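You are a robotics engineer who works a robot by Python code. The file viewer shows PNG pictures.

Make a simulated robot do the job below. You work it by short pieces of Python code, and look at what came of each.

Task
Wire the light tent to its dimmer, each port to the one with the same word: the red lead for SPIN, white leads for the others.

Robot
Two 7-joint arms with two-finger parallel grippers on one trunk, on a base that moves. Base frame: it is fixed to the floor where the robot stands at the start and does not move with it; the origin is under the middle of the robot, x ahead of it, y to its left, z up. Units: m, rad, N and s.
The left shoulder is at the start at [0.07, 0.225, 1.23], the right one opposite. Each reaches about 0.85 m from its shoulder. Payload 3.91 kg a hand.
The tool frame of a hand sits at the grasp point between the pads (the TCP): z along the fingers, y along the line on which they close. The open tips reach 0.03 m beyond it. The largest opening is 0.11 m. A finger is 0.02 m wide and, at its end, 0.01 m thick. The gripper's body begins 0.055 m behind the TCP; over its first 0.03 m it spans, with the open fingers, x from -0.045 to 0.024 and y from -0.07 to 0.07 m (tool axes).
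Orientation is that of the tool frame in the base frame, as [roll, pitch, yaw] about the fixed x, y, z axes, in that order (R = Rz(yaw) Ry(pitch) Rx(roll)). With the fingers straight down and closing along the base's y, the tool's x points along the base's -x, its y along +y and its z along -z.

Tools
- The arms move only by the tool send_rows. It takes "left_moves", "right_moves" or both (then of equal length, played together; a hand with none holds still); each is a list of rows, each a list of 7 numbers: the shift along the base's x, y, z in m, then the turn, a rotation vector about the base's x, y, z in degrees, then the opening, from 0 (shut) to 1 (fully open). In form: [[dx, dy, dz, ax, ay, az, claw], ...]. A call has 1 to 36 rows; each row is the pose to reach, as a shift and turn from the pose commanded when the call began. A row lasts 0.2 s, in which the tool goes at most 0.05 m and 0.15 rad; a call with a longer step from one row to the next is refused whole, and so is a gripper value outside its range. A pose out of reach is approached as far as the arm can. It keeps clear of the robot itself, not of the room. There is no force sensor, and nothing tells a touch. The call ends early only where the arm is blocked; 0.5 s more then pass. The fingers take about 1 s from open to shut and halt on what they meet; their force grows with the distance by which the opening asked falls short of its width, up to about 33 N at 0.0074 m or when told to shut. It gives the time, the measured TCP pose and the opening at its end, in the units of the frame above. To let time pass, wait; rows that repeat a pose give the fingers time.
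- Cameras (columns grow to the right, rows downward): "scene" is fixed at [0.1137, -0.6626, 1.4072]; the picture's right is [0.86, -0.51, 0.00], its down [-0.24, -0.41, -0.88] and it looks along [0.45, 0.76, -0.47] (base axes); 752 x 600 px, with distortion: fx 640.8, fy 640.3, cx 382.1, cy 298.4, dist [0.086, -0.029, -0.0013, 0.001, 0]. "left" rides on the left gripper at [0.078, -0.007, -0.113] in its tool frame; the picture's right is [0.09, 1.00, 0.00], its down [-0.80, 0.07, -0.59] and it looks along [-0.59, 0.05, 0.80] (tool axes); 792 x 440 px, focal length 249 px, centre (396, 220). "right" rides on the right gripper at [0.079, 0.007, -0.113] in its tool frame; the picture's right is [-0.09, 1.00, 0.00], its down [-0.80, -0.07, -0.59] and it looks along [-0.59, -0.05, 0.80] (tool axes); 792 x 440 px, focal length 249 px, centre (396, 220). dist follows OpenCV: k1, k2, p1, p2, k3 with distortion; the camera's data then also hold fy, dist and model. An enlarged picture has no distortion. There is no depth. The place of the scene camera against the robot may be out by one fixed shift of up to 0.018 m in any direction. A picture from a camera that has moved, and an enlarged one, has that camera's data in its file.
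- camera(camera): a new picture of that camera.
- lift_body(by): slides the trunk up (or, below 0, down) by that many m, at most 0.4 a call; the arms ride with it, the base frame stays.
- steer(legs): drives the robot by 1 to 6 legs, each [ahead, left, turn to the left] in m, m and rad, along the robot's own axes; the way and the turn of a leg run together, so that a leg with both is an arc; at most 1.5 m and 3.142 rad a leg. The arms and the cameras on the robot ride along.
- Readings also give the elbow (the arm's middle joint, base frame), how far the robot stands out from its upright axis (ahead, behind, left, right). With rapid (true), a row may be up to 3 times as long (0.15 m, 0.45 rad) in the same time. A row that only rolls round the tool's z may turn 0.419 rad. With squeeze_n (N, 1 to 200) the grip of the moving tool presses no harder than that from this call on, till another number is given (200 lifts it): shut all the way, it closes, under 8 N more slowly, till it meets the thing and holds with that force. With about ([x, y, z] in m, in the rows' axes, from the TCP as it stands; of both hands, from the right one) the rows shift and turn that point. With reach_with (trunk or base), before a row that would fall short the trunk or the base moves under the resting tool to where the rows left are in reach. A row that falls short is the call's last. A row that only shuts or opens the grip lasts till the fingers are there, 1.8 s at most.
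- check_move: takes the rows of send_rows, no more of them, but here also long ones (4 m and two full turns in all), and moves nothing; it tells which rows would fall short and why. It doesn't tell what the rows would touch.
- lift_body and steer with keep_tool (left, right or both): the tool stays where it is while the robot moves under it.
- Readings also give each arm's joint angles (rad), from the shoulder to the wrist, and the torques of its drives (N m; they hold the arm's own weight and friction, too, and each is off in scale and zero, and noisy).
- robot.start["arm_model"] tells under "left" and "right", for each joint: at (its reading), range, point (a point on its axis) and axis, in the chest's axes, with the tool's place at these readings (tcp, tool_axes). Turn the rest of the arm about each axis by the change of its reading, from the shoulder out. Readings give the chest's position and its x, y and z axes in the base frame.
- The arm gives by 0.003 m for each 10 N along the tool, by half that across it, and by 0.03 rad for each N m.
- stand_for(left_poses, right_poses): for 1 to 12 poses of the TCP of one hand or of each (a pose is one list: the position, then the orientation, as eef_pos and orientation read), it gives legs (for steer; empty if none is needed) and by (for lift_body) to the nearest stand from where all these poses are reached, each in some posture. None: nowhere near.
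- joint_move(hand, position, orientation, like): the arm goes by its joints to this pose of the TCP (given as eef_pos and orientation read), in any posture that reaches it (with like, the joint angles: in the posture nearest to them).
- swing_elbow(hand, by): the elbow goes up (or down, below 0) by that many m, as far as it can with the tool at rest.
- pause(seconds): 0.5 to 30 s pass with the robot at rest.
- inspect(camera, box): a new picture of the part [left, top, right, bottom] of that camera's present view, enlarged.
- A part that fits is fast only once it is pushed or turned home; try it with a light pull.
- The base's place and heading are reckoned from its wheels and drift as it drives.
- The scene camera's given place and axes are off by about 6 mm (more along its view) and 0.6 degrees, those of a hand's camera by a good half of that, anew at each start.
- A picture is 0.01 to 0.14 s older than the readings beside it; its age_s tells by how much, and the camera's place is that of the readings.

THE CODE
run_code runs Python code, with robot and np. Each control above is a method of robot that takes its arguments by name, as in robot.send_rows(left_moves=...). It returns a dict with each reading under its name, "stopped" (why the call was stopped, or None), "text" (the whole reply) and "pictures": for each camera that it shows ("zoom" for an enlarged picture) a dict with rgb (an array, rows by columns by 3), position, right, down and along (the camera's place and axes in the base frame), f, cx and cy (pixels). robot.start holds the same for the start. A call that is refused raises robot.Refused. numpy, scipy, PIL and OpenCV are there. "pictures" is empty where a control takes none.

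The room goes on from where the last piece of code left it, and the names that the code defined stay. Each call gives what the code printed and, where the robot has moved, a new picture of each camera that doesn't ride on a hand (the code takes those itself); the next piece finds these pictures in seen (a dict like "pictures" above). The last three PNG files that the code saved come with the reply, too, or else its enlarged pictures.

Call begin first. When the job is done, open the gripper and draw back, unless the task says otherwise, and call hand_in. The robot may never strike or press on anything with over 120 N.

Request:
begin()

```text
The code runs in /workdir/runs/start0.
time: 0.0
left_eef_pos: [0.4849, 0.1649, 1.2822]
left_orientation: [3.14, 0.002, 3.141]
left_gripper_width: 0.1102
left_joint angles: [2.751, 0.206, -2.456, 1.422, -1.463, 1.169, 2.293]
left_joint torques: [16.15, 1.36, 2.96, -8.33, 0.01, -0.04, -0.06]
left_elbow: [0.196, 0.2769, 1.5001]
right_eef_pos: [0.4618, -0.1817, 1.3043]
right_orientation: [3.141, -0.001, -3.141]
right_gripper_width: 0.11
right_joint angles: [2.859, 0.202, -2.534, 1.478, -1.463, 1.244, 2.241]
right_joint torques: [10.46, 1.69, 1.71, -6.31, 0.05, -0.03, -0.19]
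right_elbow: [0.1704, -0.2702, 1.5104]
trunk travel left (down, up): [-0.725, 0.215]
robot x, y, heading: [-0.0008, -0.0026, -0.002]
stands out: [0.537, 0.265, 0.35, 0.348]
chest position: [0.004, -0.0006, 1.2296]
chest axes: [[1.0, 0.0, -0.0037], [0.0, 1.0, 0.0001], [0.0037, -0.0001, 1.0]]
at 0 s; pictures: scene
```

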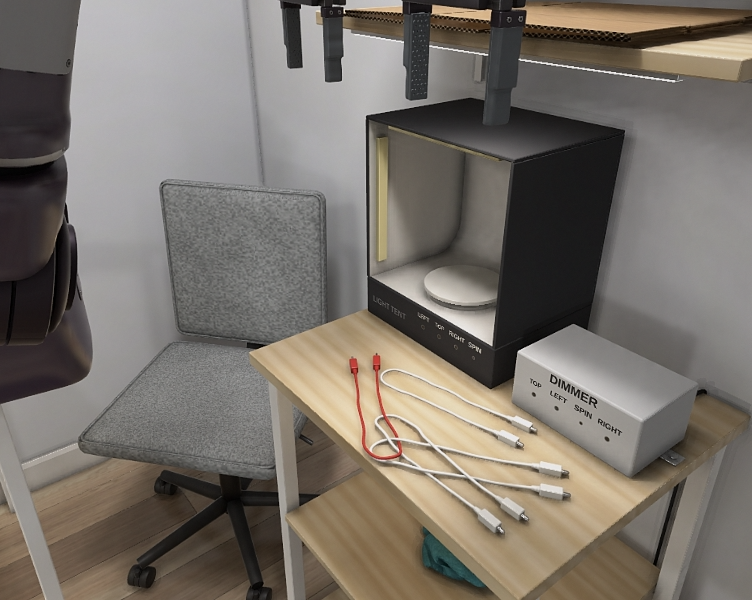

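```python
from PIL import Image
import cv2, json
print(robot.start.keys())
print(robot.start['text'][:200])
print(robot.start['arm_model'])
def sv(p,name):
    Image.fromarray(p['rgb']).save(name)
def info(p):
    return {k:(np.round(v,4).tolist() if k!='rgb' and not isinstance(v,str) else (v if k!='rgb' else v.shape)) for k,v in p.items()}
r=robot.camera(camera='left'); pl=r['pictures']['left']; sv(pl,'l.png'); print(info(pl))
r=robot.camera(camera='right'); pr=r['pictures']['right']; sv(pr,'r.png'); print(info(pr))
r=robot.inspect(camera='scene',box=[330,270,730,590]); pz=r['pictures']['zoom']; sv(pz,'z.png'); print(info(pz))
print(r['text'])
```

```text
dict_keys(['stopped', 'text', 'time', 'left_eef_pos', 'left_orientation', 'left_gripper_width', 'left_joint angles', 'left_joint torques', 'left_elbow', 'right_eef_pos', 'right_orientation', 'right_gripper_width', 'right_joint angles', 'right_joint torques', 'right_elbow', 'trunk travel left (down, up)', 'robot x, y, heading', 'stands out', 'chest position', 'chest axes', 'pictures', 'arm_model'])
time: 0.0
left_eef_pos: [0.4849, 0.1649, 1.2822]
left_orientation: [3.14, 0.002, 3.141]
left_gripper_width: 0.1102
left_joint angles: [2.751, 0.206, -2.456, 1.422, -1.463, 1.169, 2.293]
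left_joint tor
{'left': {'at': [2.75081, 0.20595, -2.45603, 1.42297, -1.46259, 1.1685, 2.29301], 'range': [[-1.15192, 2.96706], [-0.40143, 2.56563], [-2.56563, 2.56563], [0.03491, 2.51327], [-1.46608, 1.46608], [-2.00713, 2.00713], [-3.00197, 3.00197]], 'point': [[0.0655, 0.1551, 0.0004], [0.0655, 0.2251, 0.0004], [0.0987, 0.2435, 0.082], [0.1916, 0.274, 0.2689], [0.428, 0.1138, 0.2768], [0.4739, 0.1656, 0.2478], [0.4742, 0.1656, 0.1928]], 'axis': [[0.0, -1.0, 0.0001], [-0.926, 0.0, 0.3775], [-0.3695, -0.2045, -0.9064], [0.5265, 0.7577, -0.3856], [-0.2527, -0.2936, -0.9219], [-0.7502, 0.6612, -0.0049], [-0.0066, -0.0001, 1.0]], 'slides': [False, False, False, False, False, False, False], 'tcp': [0.4751, 0.1656, 0.0578], 'tool_axes': [[-1.0, 0.0002, -0.0066], [0.0002, 1.0, 0.0001], [0.0066, 0.0001, -1.0]]}, 'right': {'at': [2.85833, 0.20193, -2.53474, 1.47829, -1.46311, 1.24407, 2.24153], 'range': [[-1.15192, 2.96706], [-0.40143, 2.56563], [-2.56563, 2.56563], [0.03491, 2.51327], [-1.46608, 1.46608], [-2.00713, 2.00713], [-3.00197, 3.00197]], 'point': [[0.0655, -0.1549, 0.0004], [0.0655, -0.2249, 0.0004], [0.0898, -0.243, 0.0852], [0.163, -0.2739, 0.2806], [0.407, -0.1257, 0.2912], [0.4513, -0.1813, 0.2674], [0.4516, -0.1814, 0.2124]], 'axis': [[0.0, -1.0, 0.0001], [0.9612, 0.0, -0.276], [0.2704, -0.2005, 0.9416], [-0.5026, 0.8048, 0.3157], [0.1934, -0.2512, 0.9484], [0.7837, 0.6211, 0.0047], [0.0062, -0.0003, -1.0]], 'slides': [False, False, False, False, False, False, False], 'tcp': [0.4525, -0.1814, 0.0774], 'tool_axes': [[-1.0, 0.0005, -0.0062], [0.0005, 1.0, -0.0003], [0.0062, -0.0003, -1.0]]}}
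{'position': [0.4063, 0.1571, 1.397], 'right': [-0.0878, 0.9961, 0.0024], 'down': [0.8011, 0.0692, 0.5944], 'along': [0.592, 0.0542, -0.8041], 'f': 248.6, 'cx': 396.0, 'cy': 220.0, 'age_s': 0.039, 'rgb': (440, 792, 3)}
{'position': [0.383, -0.1754, 1.4172], 'right': [0.0877, 0.9962, -0.0013], 'down': [0.8021, -0.0698, 0.593], 'along': [0.5906, -0.0531, -0.8052], 'f': 248.6, 'cx': 396.0, 'cy': 220.0, 'age_s': 0.017, 'rgb': (440, 792, 3)}
{'position': [0.1137, -0.6626, 1.4072], 'right': [0.8629, -0.5054, 0.0], 'down': [-0.2377, -0.4058, -0.8825], 'along': [0.446, 0.7615, -0.4703], 'f': 1214.8, 'cx': 103.1, 'cy': 53.7, 'age_s': 0.12, 'rgb': (599, 752, 3)}
1.90 times; it has an f, cx and cy of its own
at 0 s; pictures: l.png, r.png, z.png
```

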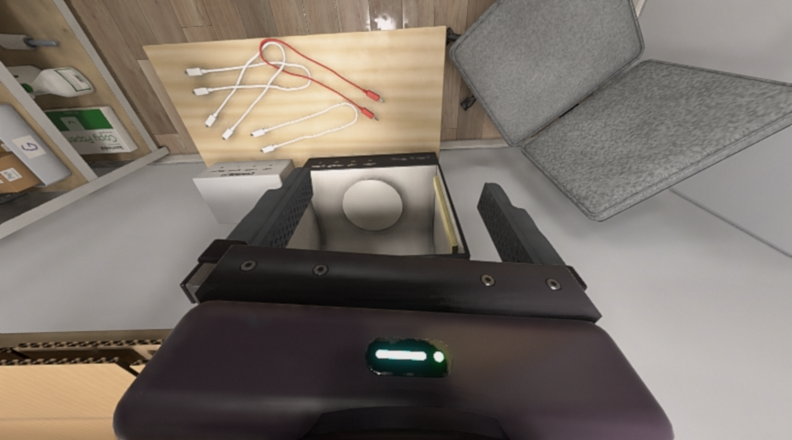

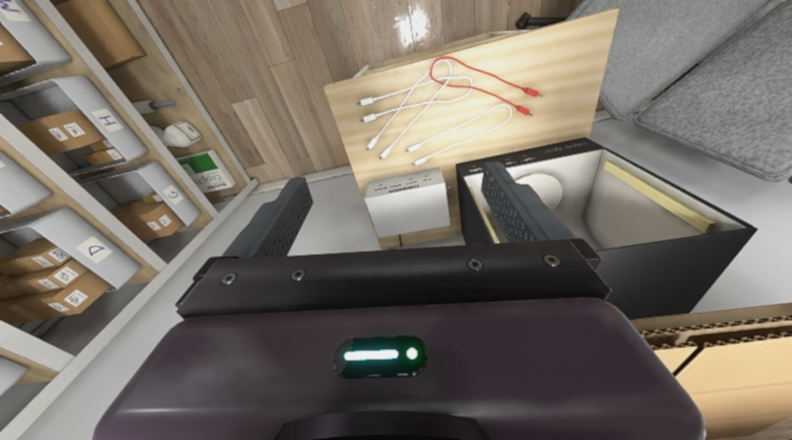

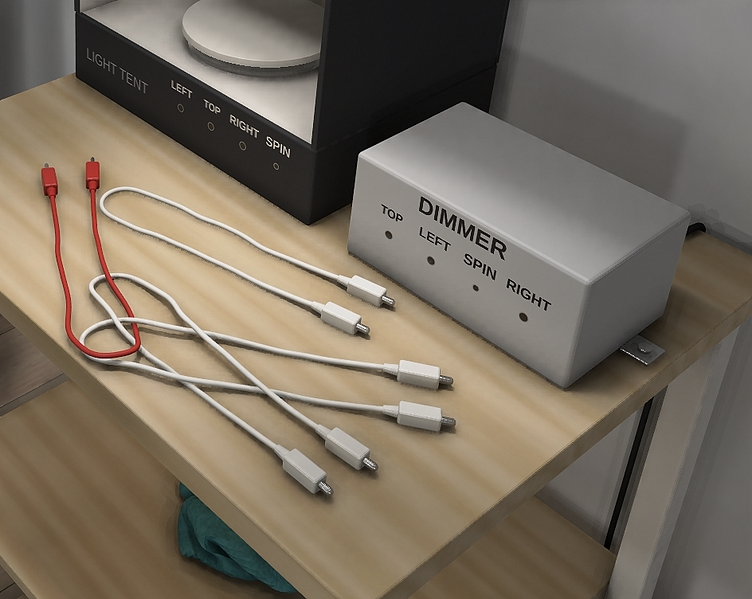

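```python
def zoom(cam,box,name=None):
    r=robot.inspect(camera=cam,box=[int(b) for b in box]); p=r['pictures']['zoom']
    if name: sv(p,name)
    return p
z1=zoom('scene',[400,290,520,390],'a.png')
z2=zoom('scene',[505,360,645,470],'b.png')
z3=zoom('scene',[460,410,600,540],'c.png')
print(info(z1),info(z2),info(z3),info(robot.start['pictures']['scene']),sep='\n')
```

```text
{'position': [0.1137, -0.6626, 1.4072], 'right': [0.8629, -0.5054, 0.0], 'down': [-0.2377, -0.4058, -0.8825], 'along': [0.446, 0.7615, -0.4703], 'f': 3840.2, 'cx': -89.1, 'cy': 50.1, 'age_s': 0.12, 'rgb': (599, 752, 3)}
{'position': [0.1137, -0.6626, 1.4072], 'right': [0.8629, -0.5054, 0.0], 'down': [-0.2377, -0.4058, -0.8825], 'along': [0.446, 0.7615, -0.4703], 'f': 3507.2, 'cx': -666.3, 'cy': -333.2, 'age_s': 0.12, 'rgb': (599, 752, 3)}
{'position': [0.1137, -0.6626, 1.4072], 'right': [0.8629, -0.5054, 0.0], 'down': [-0.2377, -0.4058, -0.8825], 'along': [0.446, 0.7615, -0.4703], 'f': 2985.0, 'cx': -304.6, 'cy': -514.8, 'age_s': 0.12, 'rgb': (599, 752, 3)}
{'position': [0.1137, -0.6626, 1.4072], 'right': [0.8629, -0.5054, 0.0], 'down': [-0.2377, -0.4058, -0.8825], 'along': [0.446, 0.7615, -0.4703], 'f': 640.8, 'cx': 382.1, 'cy': 298.4, 'fy': 640.3, 'dist': [0.086, -0.029, -0.0013, 0.001, 0.0], 'model': 'radial', 'age_s': 0.12, 'rgb': (600, 752, 3)}
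at 0 s; pictures: a.png, b.png, c.png
```

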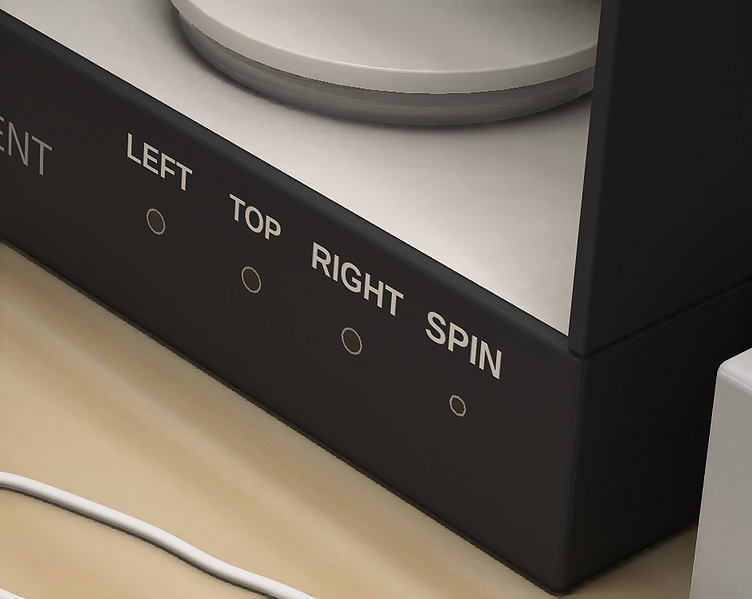

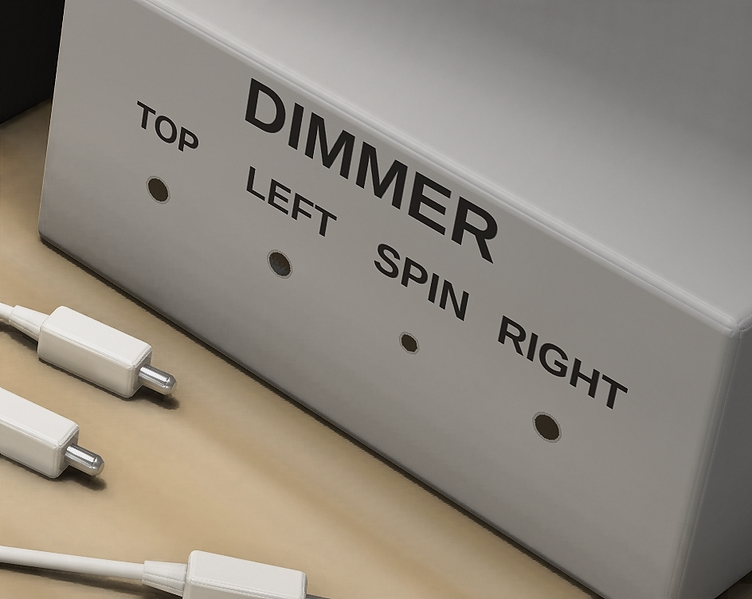

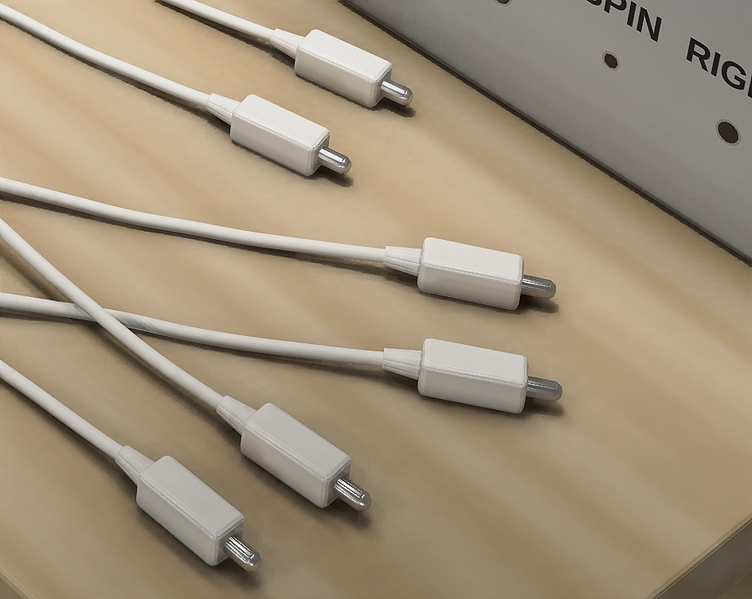

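```python
z4=zoom('left',[170,20,450,200],'a.png')
z5=zoom('right',[330,30,630,220],'b.png')
z6=zoom('scene',[335,340,440,475],'c.png')
print(info(z4),info(z5),info(z6),sep='\n')
```

```text
{'position': [0.4063, 0.1571, 1.397], 'right': [-0.0878, 0.9961, 0.0024], 'down': [0.8011, 0.0692, 0.5944], 'along': [0.592, 0.0542, -0.8041], 'f': 607.6, 'cx': 606.2, 'cy': 488.9, 'age_s': 0.039, 'rgb': (440, 792, 3)}
{'position': [0.383, -0.1754, 1.4172], 'right': [0.0877, 0.9962, -0.0013], 'down': [0.8021, -0.0698, 0.593], 'along': [0.5906, -0.0531, -0.8052], 'f': 575.6, 'cx': 201.5, 'cy': 440.0, 'age_s': 0.017, 'rgb': (440, 792, 3)}
{'position': [0.1137, -0.6626, 1.4072], 'right': [0.8629, -0.5054, 0.0], 'down': [-0.2377, -0.4058, -0.8825], 'along': [0.446, 0.7615, -0.4703], 'f': 2859.0, 'cx': 351.8, 'cy': -185.6, 'age_s': 0.12, 'rgb': (599, 752, 3)}
at 0 s; pictures: a.png, b.png, c.png
```

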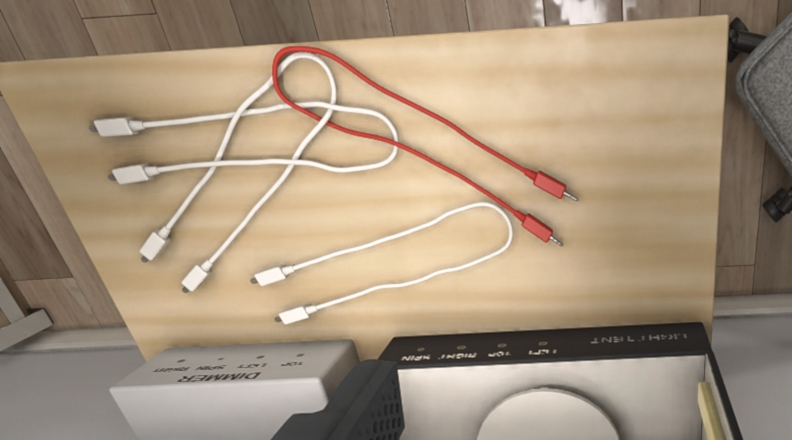

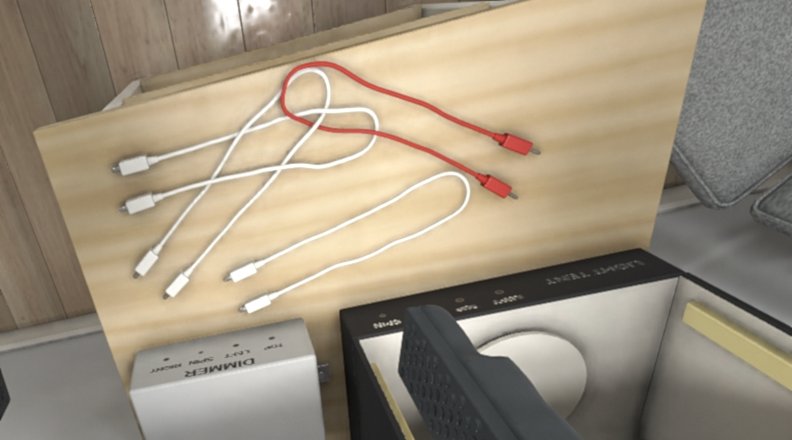

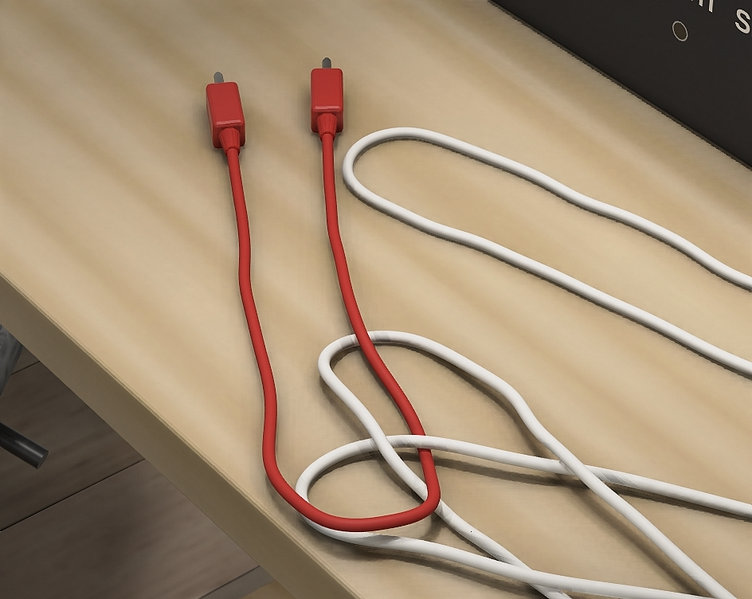

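```python
def ray(p,u,v):
    if 'dist' in p:
        K=np.array([[p['f'],0,p['cx']],[0,p['fy'],p['cy']],[0,0,1]])
        x,y=cv2.undistortPoints(np.array([[[u,v]]],float),K,np.array(p['dist'],float)).ravel()
    else:
        x=(u-p['cx'])/p['f']; y=(v-p['cy'])/p['f']
    d=np.array(p['right'])*x+np.array(p['down'])*y+np.array(p['along'])
    return np.array(p['position'],float),d/np.linalg.norm(d)
def tri(*obs):
    A=np.zeros((3,3));b=np.zeros(3);R=[]
    for p,u,v in obs:
        o,d=ray(p,u,v);M=np.eye(3)-np.outer(d,d);A+=M;b+=M@o;R.append((o,M))
    X=np.linalg.solve(A,b)
    return X,[round(float(np.linalg.norm(M@(X-o))),4) for o,M in R]
def onz(p,u,v,z):
    o,d=ray(p,u,v);return o+d*(z-o[2])/d[2]
def proj(p,X):
    D=np.array(X,float)-np.array(p['position'])
    x=D@np.array(p['right']);y=D@np.array(p['down']);z=D@np.array(p['along'])
    x=x/z;y=y/z
    if 'dist' in p:
        k1,k2,p1,p2,k3=p['dist'];r2=x*x+y*y;s=1+k1*r2+k2*r2*r2
        x,y=x*s+2*p1*x*y+p2*(r2+2*x*x),y*s+p1*(r2+2*y*y)+2*p2*x*y
        return np.array([p['f']*x+p['cx'],p['fy']*y+p['cy']]).T
    return np.array([p['f']*x+p['cx'],p['f']*y+p['cy']]).T
np.set_printoptions(precision=4,suppress=True,linewidth=160)
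sc0=robot.start['pictures']['scene']
for n,obs in {
 'red1':[(z4,549,184),(z5,516,144),(z6,225,108)],
 'red2':[(z4,537,228),(z5,496,187),(z6,327,92)],
 'A1':[(z4,293,315),(z5,257,304),(z3,343,60)],
 'A2':[(z4,270,275),(z5,243,272),(z3,280,126)],
 'B1':[(z4,196,277),(z5,177,286),(z3,471,265)],
 'B2':[(z4,154,244),(z5,147,263),(z3,474,367)],
 'C1':[(z4,130,174),(z5,140,204),(z3,296,446)],
 'C2':[(z4,113,127),(z5,133,165),(z3,191,502)],
 'dTOP':[(z4,301,355),(z5,272,338),(z2,158,189)],
 'dLEFT':[(z4,261,357),(z5,236,345),(z2,280,263)],
 'dSPIN':[(z4,221,358.5),(z5,201,352),(z2,409,342)],
 'dRIGHT':[(z4,181,360),(z5,166,359),(z2,547,427)],
 'tLEFT':[(z4,543,343),(z5,499,292),(z1,156,221)],
 'tTOP':[(z4,502,345),(z5,460,300),(z1,251,279)],
 'tRIGHT':[(z4,461,347),(z1,351,341)],
 'tSPIN':[(z4,420,349),(z5,382,315),(z1,458,405)],
 'tblFL':[(z4,728,15),(pr,618,9),(sc0,249,352)],
 'tblFR':[(pl,143,46),(z5,34,130)],
 'tenttopFR':[(sc0,513,162),(pl,316,262)],
 'dimtopFL':[(z4,322,378),(z5,316,352),(pz,359,153)],
 'dimtopFR':[(z4,110,387),(z5,131,387),(pz,590,281)],
 }.items():
    print(n,*tri(*obs), tri(*obs[:2])[0])
```

```text
red1 [0.5103 0.1142 0.8173] [0.0038, 0.0066, 0.0054] [0.5109 0.1171 0.801 ]
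red2 [0.5476 0.1043 0.8169] [0.0041, 0.0068, 0.0057] [0.5494 0.1071 0.7993]
A1 [ 0.6505 -0.1339  0.8134] [0.004, 0.0065, 0.0059] [ 0.654  -0.1365  0.7981]
A2 [ 0.613  -0.1477  0.8132] [0.0043, 0.0067, 0.0064] [ 0.6157 -0.1507  0.797 ]
B1 [ 0.6223 -0.2199  0.8114] [0.0048, 0.0063, 0.0063] [ 0.626  -0.2252  0.7933]
B2 [ 0.5947 -0.2494  0.8113] [0.0049, 0.0065, 0.0068] [ 0.5972 -0.2551  0.7935]
C1 [ 0.5345 -0.2477  0.8129] [0.0044, 0.0067, 0.0057] [ 0.5355 -0.2531  0.7967]
C2 [ 0.4988 -0.2487  0.8129] [0.0047, 0.0073, 0.0056] [ 0.4991 -0.2546  0.7959]
dTOP [ 0.6791 -0.1206  0.8429] [0.0042, 0.0067, 0.0069] [ 0.6829 -0.1227  0.8279]
dLEFT [ 0.6847 -0.1604  0.8426] [0.0044, 0.007, 0.007] [ 0.6889 -0.1636  0.8268]
dSPIN [ 0.6899 -0.2     0.8424] [0.0044, 0.0068, 0.0071] [ 0.6943 -0.204   0.8266]
dRIGHT [ 0.6953 -0.24    0.8422] [0.0046, 0.0068, 0.0071] [ 0.7001 -0.2453  0.8256]
tLEFT [0.6448 0.1151 0.8464] [0.0037, 0.0063, 0.0063] [0.6477 0.1178 0.8322]
tTOP [0.6504 0.076  0.846 ] [0.0035, 0.0061, 0.0064] [0.6529 0.0779 0.8329]
tRIGHT [0.6588 0.0389 0.8464] [0.0038, 0.0038] [0.6588 0.0389 0.8464]
tSPIN [ 0.6613 -0.0033  0.8453] [0.0038, 0.0068, 0.0067] [ 0.6644 -0.003   0.8311]
tblFL [0.3815 0.246  0.8103] [0.0039, 0.0066, 0.0037] [0.3797 0.2529 0.7906]
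tblFR [ 0.4624 -0.3477  0.7839] [0.0044, 0.0044] [ 0.4624 -0.3477  0.7839]
tenttopFR [0.7327 0.0458 1.1225] [0.0226, 0.0226] [0.7327 0.0458 1.1225]
dimtopFL [ 0.6748 -0.081   0.895 ] [0.0045, 0.0083, 0.009] [ 0.6775 -0.0819  0.8806]
dimtopFR [ 0.7009 -0.2767  0.8947] [0.0049, 0.0092, 0.0103] [ 0.7039 -0.2813  0.8799]
at 0 s; pictures: none, as the robot has not moved
```

```python
from scipy.spatial.transform import Rotation as Rot
from scipy.optimize import least_squares
import time
S={'last':robot.start}
def Rof(o): return Rot.from_euler('xyz',o).as_matrix()
def eul(R): return Rot.from_matrix(R).as_euler('xyz')
def Rz(a): return Rot.from_euler('z',a,degrees=True).as_matrix()
def RT(yaw,th,roll=0):
    t=np.radians(th)
    M=np.array([[-np.cos(t),0,-np.sin(t)],[0,1,0],[np.sin(t),0,-np.cos(t)]]).T
    return Rz(yaw)@Rot.from_euler('x',roll,degrees=True).as_matrix()@M
def pose(h,r=None):
    r=r or S['last']
    return np.array(r[h+'_eef_pos'],float),Rof(r[h+'_orientation'])
AM=robot.start['arm_model']
def fk(h,q,chest=None):
    m=AM[h];T=np.eye(4);pts=[]
    for i in range(7):
        a=np.array(m['axis'][i]);a/=np.linalg.norm(a);p=np.array(m['point'][i])
        pts.append((T@np.r_[p,1])[:3])
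        R=Rot.from_rotvec(a*(q[i]-m['at'][i])).as_matrix()
        Ti=np.eye(4);Ti[:3,:3]=R;Ti[:3,3]=p-R@p;T=T@Ti
    P=(T@np.r_[m['tcp'],1])[:3];R=T[:3,:3]@np.array(m['tool_axes']).T
    if chest is None: chest=S['last']['chest position']
    C=np.array(S['last']['chest axes']).T
    return C@P+chest,C@R,np.array(pts)@C.T+chest
def ik(h,P,R,q0,chest=None,w=0.02):
    rg=np.array(AM[h]['range']);mid=rg.mean(1);hw=(rg[:,1]-rg[:,0])/2
    def f(q):
        p,r,_=fk(h,q,chest)
        return np.r_[(p-P)*100,Rot.from_matrix(r@R.T).as_rotvec()*20,w*((q-mid)/hw)**3*5]
    s=least_squares(f,np.clip(q0,rg[:,0]+1e-3,rg[:,1]-1e-3),bounds=(rg[:,0],rg[:,1]))
    p,r,pts=fk(h,s.x,chest)
    return s.x,np.linalg.norm(p-P),np.min(np.minimum(s.x-rg[:,0],rg[:,1]-s.x)),pts
print(fk('left',robot.start['left_joint angles'])[:2])
print(robot.start['left_eef_pos'],robot.start['left_orientation'])
tg={'tL':([0.63,0.113,0.835],8),'tS':([0.645,-0.005,0.835],8),'dT':([0.665,-0.123,0.835],8),'dR':([0.68,-0.243,0.835],8),
'red1':([0.51,0.115,0.805],62),'red2':([0.548,0.105,0.805],58),'A1':([0.652,-0.135,0.805],-70),'B2':([0.596,-0.252,0.805],-40),'C2':([0.499,-0.252,0.805],-85)}
for cz in [1.23,1.1,1.0]:
  for h in ['left','right']:
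    for n,(P,yw) in tg.items():
        R=RT(yw,28);T=np.array(P)-0.028*R[:,2]
        q,e,mg,pts=ik(h,T,R,np.array([1.2,0.5,-1.0,1.2,-0.5,0.5,1.0]),chest=np.array([0.004,0,cz]))
        print(cz,h,n,q.round(2),round(e,4),round(mg,2),pts[3].round(2))
```

```text
(array([0.4794, 0.165 , 1.286 ]), array([[-1.    , -0.0005,  0.0034],
       [-0.0005,  1.    , -0.0006],
       [-0.0034, -0.0006, -1.    ]]))
[0.4849, 0.1649, 1.2822] [3.14, 0.002, 3.141]
1.23 left tL [ 0.54  0.21 -0.48  1.41 -0.7  -1.34  1.29] 0.0 0.61 [0.24 0.28 0.99]
1.23 left tS [ 0.78  0.03 -0.78  1.11 -0.68 -1.29  1.53] 0.0 0.43 [0.29 0.22 1.03]
1.23 left dT [ 0.99 -0.37 -0.85  0.53 -0.29 -1.16  1.28] 0.0 0.04 [0.31 0.1  1.09]
1.23 left dR [ 1.   -0.4  -1.05  0.56 -0.34 -0.95  1.51] 0.0559 0.0 [0.3  0.09 1.09]
1.23 left red1 [ 0.49  0.26 -0.94  1.56  0.27 -1.84  1.62] 0.0 0.17 [0.22 0.29 0.98]
1.23 left red2 [ 0.55  0.19 -0.93  1.42  0.32 -1.77  1.48] 0.0 0.24 [0.24 0.26 0.98]
1.23 left A1 [ 1.36 -0.33 -2.4   0.35 -0.44  0.65  1.64] 0.0 0.07 [0.34 0.11 1.16]
1.23 left B2 [ 0.94 -0.4  -0.98  0.55 -0.56 -0.77  0.89] 0.0097 0.0 [0.29 0.09 1.08]
1.23 left C2 [ 1.19 -0.31 -1.58  0.68 -0.93 -0.04  0.97] 0.0 0.09 [0.33 0.11 1.13]
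1.23 right tL [ 0.9  -0.14 -0.93  0.9  -0.71 -1.11  1.47] 0.0 0.26 [ 0.31 -0.17  1.06]
1.23 right tS [ 0.75  0.1  -0.72  1.17 -0.81 -1.15  1.34] 0.0 0.51 [ 0.29 -0.24  1.02]
1.23 right dT [ 0.63  0.23 -0.42  1.25 -0.85 -1.13  1.08] 0.0 0.62 [ 0.26 -0.28  1.  ]
1.23 right dR [ 1.07  0.68 -1.18  1.18 -0.95 -0.45  1.62] 0.0 0.52 [ 0.29 -0.4   1.12]
1.23 right red1 [ 1.09  0.22 -1.47  1.36 -0.92 -0.4   1.35] 0.0 0.55 [ 0.33 -0.27  1.09]
1.23 right red2 [ 1.1   0.19 -1.44  1.23 -0.91 -0.38  1.32] 0.0 0.55 [ 0.34 -0.26  1.1 ]
1.23 right A1 [ 0.82 -0.04 -0.72  0.8   0.17 -1.59  1.59] 0.0 0.36 [ 0.3  -0.2   1.04]
1.23 right B2 [ 0.34  0.34 -0.41  1.52 -0.12 -1.47  1.18] 0.0 0.53 [ 0.18 -0.32  0.97]
1.23 right C2 [ 0.35  0.4  -0.64  1.61  0.25 -1.9   1.73] 0.0 0.11 [ 0.18 -0.33  0.97]
1.1 left tL [ 1.73  0.44 -1.8   1.48 -1.23 -0.3   2.74] 0.0 0.23 [0.35 0.33 1.14]
1.1 left tS [ 0.73 -0.1  -0.63  1.36  0.15 -1.66  0.6 ] 0.0 0.3 [0.28 0.18 0.89]
1.1 left dT [ 1.09 -0.34 -0.65  0.75 -0.63 -1.45  1.46] 0.0 0.06 [0.32 0.11 0.98]
1.1 left dR [ 1.14 -0.4  -0.89  0.68 -0.56 -1.15  1.61] 0.0442 0.0 [0.32 0.09 1.  ]
1.1 left red1 [ 0.49  0.24 -0.72  1.82  0.   -2.01  1.67] 0.0147 0.0 [0.22 0.28 0.85]
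1.1 left red2 [ 0.6   0.16 -0.72  1.65  0.   -2.01  1.58] 0.0063 0.0 [0.25 0.26 0.86]
1.1 left A1 [ 1.6  -0.17 -1.9   0.62 -0.9   0.44  1.34] 0.0 0.23 [0.36 0.16 1.1 ]
1.1 left B2 [ 1.25 -0.4  -1.04  0.61 -1.02 -0.73  1.39] 0.0034 0.0 [0.33 0.09 1.02]
1.1 left C2 [ 1.57 -0.22 -1.72  1.   -0.97  0.19  1.38] 0.0 0.18 [0.36 0.14 1.1 ]
1.1 right tL [ 0.84 -0.27 -0.55  1.14 -0.67 -1.53  1.15] 0.0 0.13 [ 0.29 -0.14  0.92]
1.1 right tS [ 1.65  0.22 -1.7   1.27 -1.18 -0.28  2.45] 0.0 0.28 [ 0.37 -0.27  1.12]
1.1 right dT [ 1.64  0.52 -1.69  1.37 -1.13 -0.25  2.26] 0.0 0.34 [ 0.34 -0.36  1.12]
1.1 right dR [ 1.61  0.75 -1.65  1.34 -1.08 -0.17  1.99] 0.0 0.38 [ 0.3  -0.41  1.11]
1.1 right red1 [ 1.57  0.25 -1.69  1.57 -0.98 -0.11  1.78] 0.0 0.49 [ 0.37 -0.28  1.1 ]
1.1 right red2 [ 1.56  0.23 -1.67  1.45 -0.98 -0.1   1.76] 0.0 0.48 [ 0.37 -0.27  1.09]
1.1 right A1 [ 0.91  0.03 -0.73  1.07  0.26 -1.9   1.44] 0.0 0.11 [ 0.32 -0.22  0.93]
1.1 right B2 [ 1.47  0.7  -1.52  1.52 -1.47 -0.54  3.  ] 0.0088 0.0 [ 0.31 -0.4   1.08]
1.1 right C2 [ 0.33  0.39 -0.41  1.9   0.   -2.01  1.76] 0.021 0.0 [ 0.18 -0.33  0.84]
1.0 left tL [ 2.05  0.39 -1.95  1.51 -1.25 -0.01  2.81] 0.0 0.19 [0.33 0.32 1.12]
1.0 left tS [ 1.98  0.02 -1.9   1.15 -1.3   0.03  2.85] 0.0 0.15 [0.35 0.21 1.11]
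1.0 left dT [ 1.39 -0.4  -0.5   0.55 -1.15 -1.44  1.88] 0.0032 0.0 [0.34 0.1  0.97]
1.0 left dR [ 1.32 -0.4  -0.8   0.69 -0.85 -1.16  1.82] 0.0447 0.0 [0.34 0.09 0.95]
1.0 left red1 [ 0.55  0.24 -0.63  1.97  0.   -2.01  1.56] 0.037 0.0 [0.24 0.28 0.76]
1.0 left red2 [ 0.66  0.16 -0.64  1.79  0.   -2.01  1.48] 0.0297 0.0 [0.27 0.26 0.77]
1.0 left A1 [ 1.82 -0.15 -1.96  0.71 -0.93  0.6   1.47] 0.0 0.25 [0.36 0.16 1.07]
1.0 left B2 [ 1.76 -0.4  -1.68  0.7  -1.11  0.05  2.03] 0.005 0.0 [0.33 0.09 1.05]
1.0 left C2 [ 1.85 -0.21 -1.77  1.08 -0.95  0.41  1.57] 0.0 0.19 [0.35 0.14 1.08]
1.0 right tL [ 1.91 -0.18 -1.79  0.95 -1.27  0.02  2.6 ] 0.0 0.2 [ 0.35 -0.15  1.09]
1.0 right tS [ 1.96  0.18 -1.85  1.29 -1.2   0.02  2.57] 0.0 0.27 [ 0.35 -0.26  1.11]
1.0 right dT [ 1.96  0.47 -1.87  1.39 -1.17  0.01  2.37] 0.0 0.3 [ 0.33 -0.34  1.1 ]
1.0 right dR [ 1.94  0.71 -1.86  1.34 -1.16  0.04  2.1 ] 0.0 0.31 [ 0.3  -0.4   1.08]
1.0 right red1 [ 1.87  0.24 -1.73  1.62 -1.    0.12  1.96] 0.0 0.47 [ 0.35 -0.28  1.08]
1.0 right red2 [ 1.85  0.22 -1.74  1.5  -1.01  0.13  1.93] 0.0 0.46 [ 0.36 -0.27  1.08]
1.0 right A1 [ 1.02  0.   -0.58  1.13  0.   -2.01  1.55] 0.0124 0.0 [ 0.33 -0.22  0.86]
1.0 right B2 [ 1.91  0.67 -1.84  1.53 -1.47 -0.16  3.  ] 0.0145 0.0 [ 0.3  -0.4   1.08]
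1.0 right C2 [ 0.38  0.41 -0.32  2.06  0.   -2.01  1.65] 0.0431 0.0 [ 0.19 -0.34  0.75]
at 0 s; pictures: none, as the robot has not moved
```

```python
CLAW={'left':1.0,'right':1.0}
def upd(r):
    if 'right_eef_pos' in r: S['last']=r
    if r.get('stopped'): print('STOPPED:',r['stopped'])
    return r
def rows_to(h,wps,claw=None,step=0.04,astep=0.12):
    P0,R0=pose(h); c=CLAW[h] if claw is None else claw
    rows=[];Pa,Ra=P0,R0
    for P,R in wps:
        P=np.array(P,float); R=Ra if R is None else R
        rv=Rot.from_matrix(R@Ra.T).as_rotvec()
        n=max(1,int(np.ceil(max(np.linalg.norm(P-Pa)/step,np.linalg.norm(rv)/astep))))
        for i in range(1,n+1):
            Pi=Pa+(P-Pa)*i/n;Ri=Rot.from_rotvec(rv*i/n).as_matrix()@Ra
            rows.append([float(x) for x in np.r_[Pi-P0,np.degrees(Rot.from_matrix(Ri@R0.T).as_rotvec()),c]])
        Pa,Ra=P,R
    return rows
def chk(h,P,R,**k):
    r=robot.check_move(**{h+'_moves':rows_to(h,[(P,R)],**k)[:36]});print(r['text']);return r
def st(h):
    r=S['last'];P,R=pose(h)
    print(h,'P',P,'eul',np.degrees(eul(R)).round(2),'w',r[h+'_gripper_width'],'q',np.round(r[h+'_joint angles'],2),'elb',r[h+'_elbow'],'chest',r['chest position'],'t',r['time'])
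def goto(h,P,R=None,claw=None,step=0.04,astep=0.12,show=True,**kw):
    for it in range(4):
        rows=rows_to(h,[(P,R)],claw,step,astep)
        r=upd(robot.send_rows(**{h+'_moves':rows[:36]},**kw))
        if claw is not None: CLAW[h]=claw
        if r.get('stopped') or len(rows)<=36: break
    if show: st(h)
    return r
r=chk('right',[0.50,-0.18,1.0],RT(8,15))
r=chk('left',[0.45,0.2,1.0],RT(8,15))
print(r.keys())
for n,o in {'shelfL':[(sc0,318,14)],}.items(): print(ray(*o[0]))
for z in [1.3,1.33,1.36]:
    print(z,onz(pl,0,333,z),onz(pl,160,333,z),onz(pr,640,318,z),onz(pr,790,303,z),onz(sc0,318,14,z),onz(sc0,745,58,z))
```

```text
every row is in reach
every row is in reach
dict_keys(['stopped', 'text', 'every row is in reach', 'pictures'])
(array([ 0.1137, -0.6626,  1.4072]), array([ 0.4242,  0.9022, -0.0777]))
1.3 [ 0.604  -0.1137  1.3   ] [0.5943 0.0015 1.3   ] [0.5862 0.0082 1.3   ] [0.5749 0.1136 1.3   ] [0.6991 0.5825 1.3   ] [ 0.8304 -0.2117  1.3   ]
1.33 [ 0.5429 -0.0299  1.33  ] [0.5362 0.0496 1.33  ] [ 0.5342 -0.0388  1.33  ] [0.5257 0.0396 1.33  ] [0.5353 0.2341 1.33  ] [ 0.6298 -0.3379  1.33  ]
1.36 [0.4817 0.0538 1.36  ] [0.478  0.0978 1.36  ] [ 0.4822 -0.0858  1.36  ] [ 0.4766 -0.0343  1.36  ] [ 0.3714 -0.1144  1.36  ] [ 0.4293 -0.4641  1.36  ]
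at 0 s; pictures: scene
```

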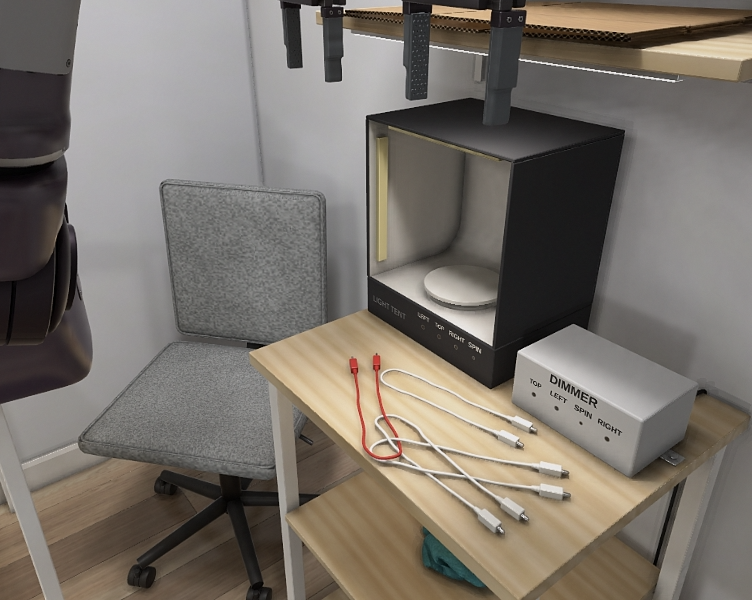

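```python
goto('right',[0.49,-0.18,1.0],RT(8,15))
goto('left',[0.45,0.2,1.0],RT(8,15))
def cam(h,name=None):
    r=robot.camera(camera=h);p=r['pictures'][h]
    if name: sv(p,name)
    return p
pr=cam('right','r.png');pl=cam('left','l.png')
```

```text
right P [ 0.4902 -0.1811  0.9975] eul [-179.97   14.78 -172.17] w 0.11 q [ 2.13  0.76 -2.17  2.01 -1.09  0.05  2.64] elb [0.2705, -0.4205, 1.3437] chest [0.0061, -0.0006, 1.2296] t 2.1
left P [0.4473 0.2005 0.9958] eul [-179.74   14.9  -172.17] w 0.1102 q [ 2.19  0.82 -2.2   2.17 -1.17 -0.    2.97] elb [0.2528, 0.4336, 1.3447] chest [0.0055, -0.001, 1.2283] t 4.3
at 4 s; pictures: scene, r.png, l.png
```

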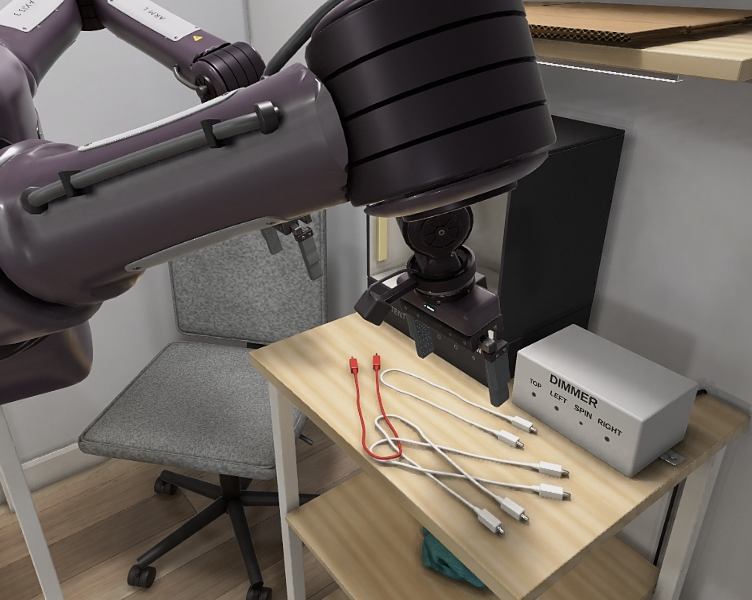

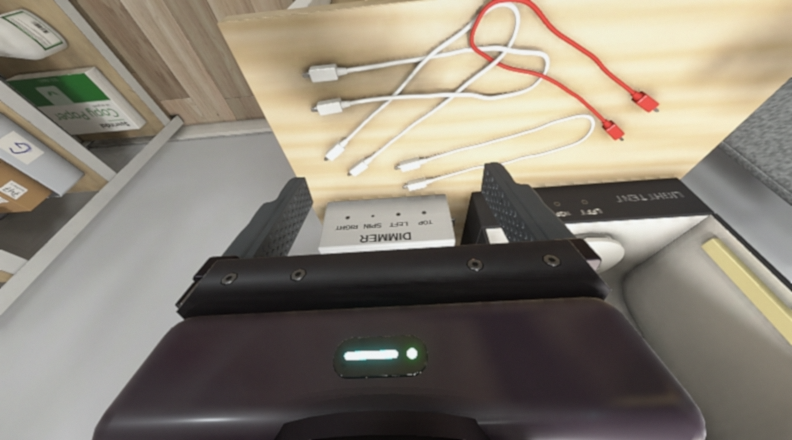

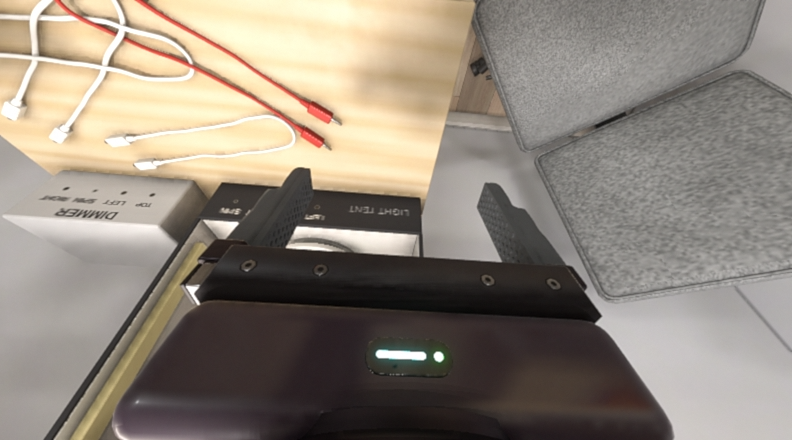

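```python
goto('right',[0.56,-0.17,0.92],RT(8,35))
pr=cam('right','r.png');print({k:v for k,v in pr.items() if k!='rgb'})
PORT={'dTOP':[0.6829,-0.1227,0.8279],'dLEFT':[0.6889,-0.1636,0.8268],'dSPIN':[0.6943,-0.204,0.8266],'dRIGHT':[0.7001,-0.2453,0.8256],
'tLEFT':[0.6477,0.1178,0.8322],'tTOP':[0.6529,0.0779,0.8329],'tRIGHT':[0.6587,0.0375,0.832],'tSPIN':[0.6644,-0.003,0.8311]}
PORT={k:np.array(v) for k,v in PORT.items()}
def zoomat(camn,p,Xs,mag=6,name=None):
    uv=np.atleast_2d(proj(p,Xs));c=(uv.min(0)+uv.max(0))/2
    H,W=p['rgb'].shape[:2];w=W/mag;hh=H/mag
    x0=np.clip(c[0]-w/2,0,W-w);y0=np.clip(c[1]-hh/2,0,H-hh)
    return zoom(camn,[round(x0),round(y0),round(x0)+round(w),round(y0)+round(hh)],name)
z=zoomat('right',pr,[PORT['dTOP'],PORT['dRIGHT']],4,'a.png');print({k:v for k,v in z.items() if k!='rgb'})
print(proj(z,[PORT[k] for k in PORT]))
```

```text
right P [ 0.5589 -0.1702  0.9197] eul [ 179.97   34.55 -171.94] w 0.11 q [ 1.81  0.78 -2.15  1.91 -0.74 -0.45  2.42] elb [0.2908, -0.427, 1.2715] chest [0.0044, -0.0, 1.2276] t 5.4
{'position': array([ 0.4308, -0.1811,  0.9707]), 'right': array([-0.069 ,  0.9964,  0.0492]), 'down': array([ 0.3263, -0.0241,  0.9449]), 'along': array([ 0.9428,  0.0813, -0.3234]), 'f': 248.6, 'cx': 396.0, 'cy': 220.0, 'age_s': 0.017}
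{'position': array([ 0.4308, -0.1811,  0.9707]), 'right': array([-0.069 ,  0.9964,  0.0492]), 'down': array([ 0.3263, -0.0241,  0.9449]), 'along': array([ 0.9428,  0.0813, -0.3234]), 'f': 994.2, 'cx': 488.0, 'cy': 392.0, 'age_s': 0.017}
[[ 604.3276  205.7092]
 [ 462.567   213.9265]
 [ 324.9199  223.6995]
 [ 186.3467  231.6201]
 [1491.1355  147.442 ]
 [1341.0173  160.7169]
 [1187.593   170.0016]
 [1036.7524  178.937 ]]
at 5 s; pictures: scene, r.png, a.png
```

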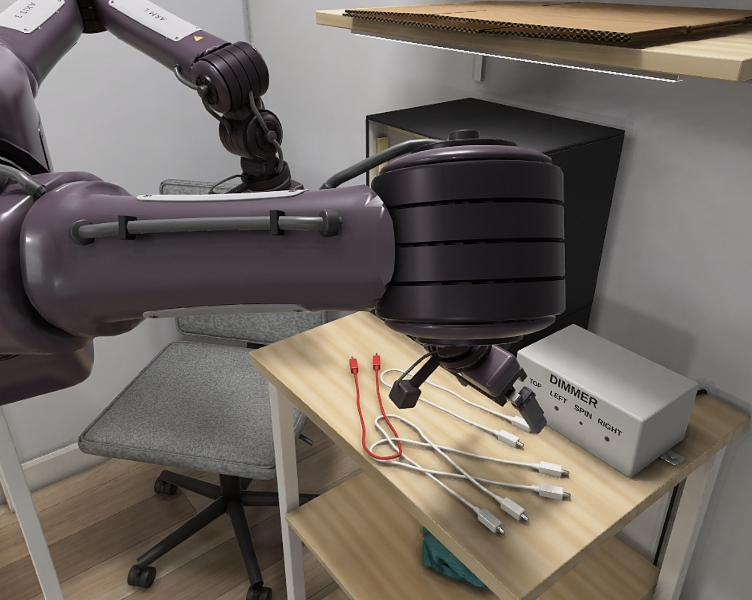

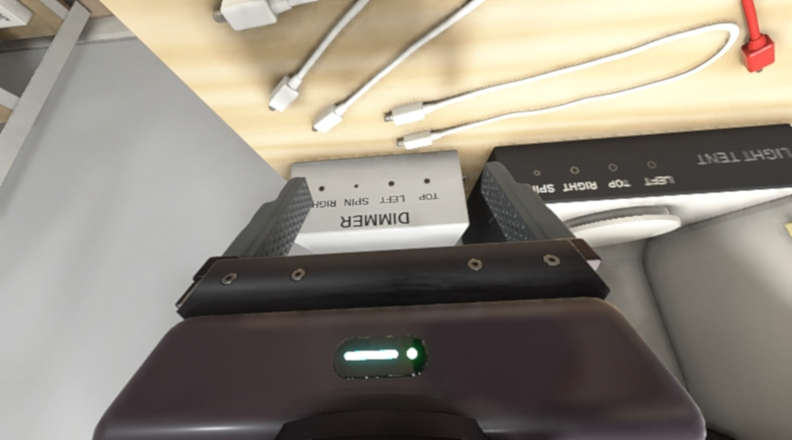

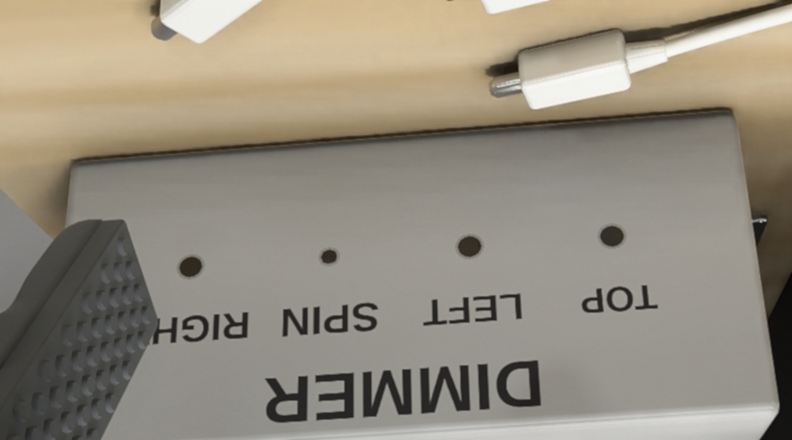

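```python
from scipy import ndimage as ndi
from scipy.optimize import minimize
for k in PORT: PORT[k]=np.array([PORT[k][0]-0.003,PORT[k][1]+0.001,0.838])
YAW={'d':8.0,'t':8.0}
def faceaxes(k):
    a=np.radians(YAW[k[0]]);n=np.array([np.cos(a),np.sin(a),0]);e1=np.array([np.sin(a),-np.cos(a),0]);e2=np.array([0,0,-1.])
    return n,e1,e2
def patch(p,X,e1,e2,half=0.012,res=1e-4,color=False):
    N=int(round(half/res));g=np.arange(-N,N+1)*res
    G=X+g[None,:,None]*e1+g[:,None,None]*e2
    uv=proj(p,G.reshape(-1,3)).reshape(2*N+1,2*N+1,2).astype(np.float32)-0.5*PIXOFF
    im=cv2.remap(p['rgb'],uv[...,0],uv[...,1],cv2.INTER_CUBIC,borderMode=cv2.BORDER_CONSTANT)
    return im if color else im.astype(np.float32).mean(2)
PIXOFF=1.0
zt=zoomat('right',pr,[PORT['tLEFT'],PORT['tSPIN']],4,'b.png')
ims=[]
for k in PORT:
    n,e1,e2=faceaxes(k)
    ims.append(patch(z if k[0]=='d' else zt,PORT[k],e1,e2,color=True))
Image.fromarray(np.vstack([np.hstack(ims[:4]),np.hstack(ims[4:])])).save('a.png')
```

```text
at 5 s; pictures: b.png, a.png
```

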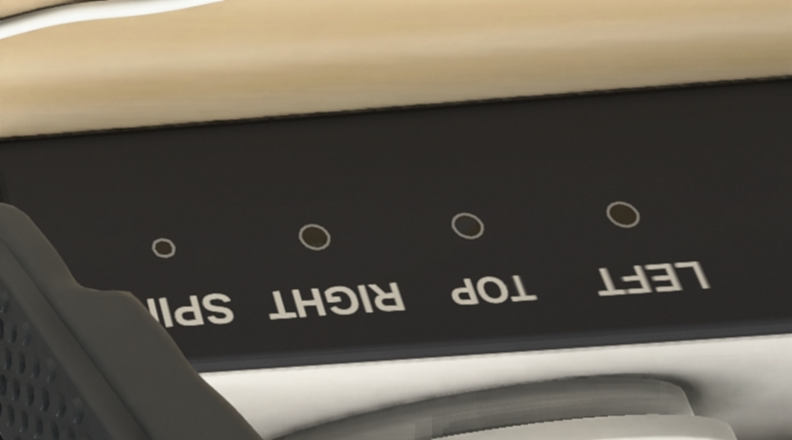

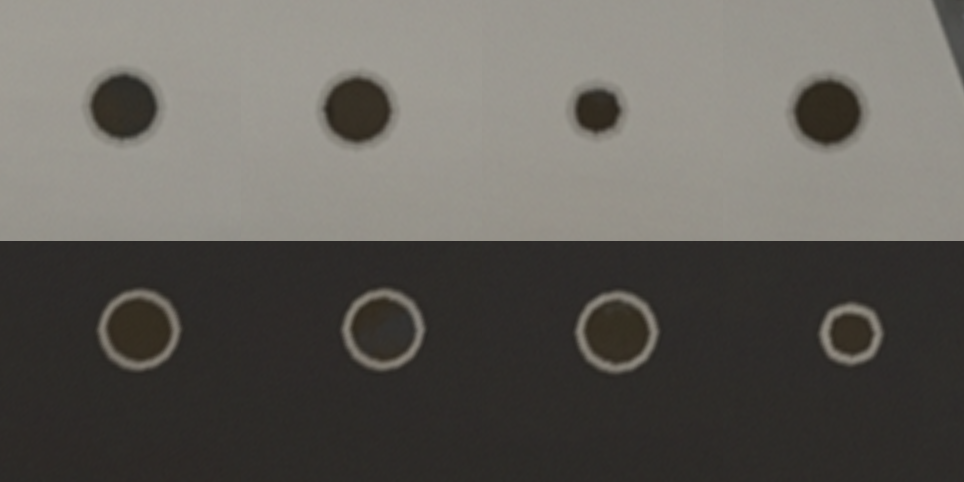

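```python
def templ(k,res=1e-4):
    r0=0.00225 if 'SPIN' in k else 0.00325
    N=int((r0+0.0022)/res);g=np.arange(-N,N+1)*res;r=np.hypot(g[None],g[:,None])
    s=lambda x:np.clip(0.5+x/0.0003,0,1)
    if k[0]=='d': t=0.15+0.42*s(r-r0)+0.03*s(r-r0-0.0008)
    else: t=0.18+0.35*s(r-r0)-0.37*s(r-r0-0.0008)
    return t.astype(np.float32),N
def detect(p,k,X=None,half=0.013):
    X=PORT[k] if X is None else X
    n,e1,e2=faceaxes(k);res=1e-4
    u=proj(p,X);H,W=p['rgb'].shape[:2]
    if not(15<u[0]<W-15 and 15<u[1]<H-15): return None,0
    im=patch(p,X,e1,e2,half,res);t,N=templ(k)
    m=cv2.matchTemplate(im,t,cv2.TM_CCOEFF_NORMED)
    j,i=np.unravel_index(m.argmax(),m.shape)
    if i<1 or j<1 or i>=m.shape[1]-1 or j>=m.shape[0]-1: return None,0
    di=0.5*(m[j,i-1]-m[j,i+1])/(m[j,i-1]-2*m[j,i]+m[j,i+1]);dj=0.5*(m[j-1,i]-m[j+1,i])/(m[j-1,i]-2*m[j,i]+m[j+1,i])
    M=(im.shape[0]-1)//2
    Y=X+(i+di+N-M)*res*e1+(j+dj+N-M)*res*e2
    return proj(p,Y),float(m[j,i])
OBS=[]
def nopic(p): return {k:v for k,v in p.items() if k!='rgb'}
def collect(h,tag='',keys=None):
    p=cam(h);out=[]
    P,R=pose(h)
    keys=keys or list(PORT)
    for grp in (['dTOP','dLEFT'],['dSPIN','dRIGHT'],['tLEFT','tTOP'],['tRIGHT','tSPIN']):
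        grp=[k for k in grp if k in keys]
        if not grp: continue
        uv=np.atleast_2d(proj(p,[PORT[k] for k in grp]))
        c=uv.mean(0)
        if not(10<c[0]<782 and 5<c[1]<300): continue
        sp=uv.max(0)-uv.min(0)
        mag=min(6,792/(sp[0]*1.4+30),440/(sp[1]*1.4+30))
        z=zoomat(h,p,[PORT[k] for k in grp],mag)
        for k in grp:
            u,s=detect(z,k)
            if u is not None and s>0.8:
                OBS.append(dict(h=h,k=k,xy=np.array([(u[0]-z['cx'])/z['f'],(u[1]-z['cy'])/z['f']]),cam=nopic(z),P=P,R=R,view=len(VIEWS),s=s))
                out.append((k,round(s,2)))
    VIEWS.append(dict(h=h,P=P,R=R,q=S['last'][h+'_joint angles'],cam=nopic(p)))
    print(h,tag,out)
    return p
VIEWS=[]
collect('right');collect('left')
for P,R in [([0.62,-0.18,0.88],RT(8,35)),([0.60,-0.10,0.90],RT(-15,30)),([0.61,-0.23,0.89],RT(30,30)),([0.60,-0.15,0.92],RT(8,15))]:
    r=goto('right',P,R)
    if r['stopped']: break
    p=collect('right')
sv(p,'r.png')
```

```text
right  [('dTOP', 0.99), ('dLEFT', 0.99), ('dSPIN', 0.98), ('dRIGHT', 0.99), ('tLEFT', 0.97), ('tTOP', 0.97), ('tRIGHT', 0.96), ('tSPIN', 0.97)]
left  [('dTOP', 0.99), ('dLEFT', 0.99), ('dSPIN', 0.98), ('dRIGHT', 0.98), ('tLEFT', 0.95), ('tSPIN', 0.96)]
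right P [ 0.6201 -0.1793  0.8799] eul [ 179.97   35.41 -172.  ] w 0.11 q [ 1.68  0.67 -2.16  1.61 -0.59 -0.37  2.29] elb [0.3165, -0.4007, 1.2477] chest [0.0046, 0.0012, 1.232] t 6.4
right  [('dTOP', 0.98), ('dLEFT', 0.98), ('dSPIN', 0.98), ('dRIGHT', 0.8), ('tLEFT', 0.97), ('tTOP', 0.98), ('tRIGHT', 0.96), ('tSPIN', 0.97)]
right P [ 0.5996 -0.1013  0.9008] eul [179.97  30.19 164.67] w 0.11 q [ 1.56  0.38 -1.87  1.48 -1.16 -0.5   2.92] elb [0.3554, -0.3148, 1.2282] chest [0.0048, 0.0005, 1.233] t 8.6
right  [('dTOP', 0.98), ('dLEFT', 0.98), ('dSPIN', 0.98), ('tTOP', 0.97), ('tRIGHT', 0.96), ('tSPIN', 0.97)]
right P [ 0.6088 -0.2308  0.8914] eul [ 179.85   29.91 -150.  ] w 0.11 q [ 1.65  0.87 -2.06  1.57 -0.62 -0.04  1.74] elb [0.276, -0.4432, 1.239] chest [0.0048, -0.0008, 1.2354] t 10.5
right  [('dTOP', 0.99), ('dLEFT', 0.98), ('dSPIN', 0.98), ('dRIGHT', 0.98), ('tLEFT', 0.95), ('tTOP', 0.96), ('tRIGHT', 0.97)]
right P [ 0.6006 -0.1482  0.9197] eul [-179.97   14.67 -171.94] w 0.11 q [ 1.7   0.51 -1.95  1.43 -1.09 -0.03  2.36] elb [0.3406, -0.3561, 1.2579] chest [0.0051, 0.0005, 1.2307] t 11.9
right  [('dTOP', 0.98), ('dLEFT', 0.98), ('dSPIN', 0.98), ('tLEFT', 0.96), ('tTOP', 0.97), ('tRIGHT', 0.98)]
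at 12 s; pictures: scene, r.png
```

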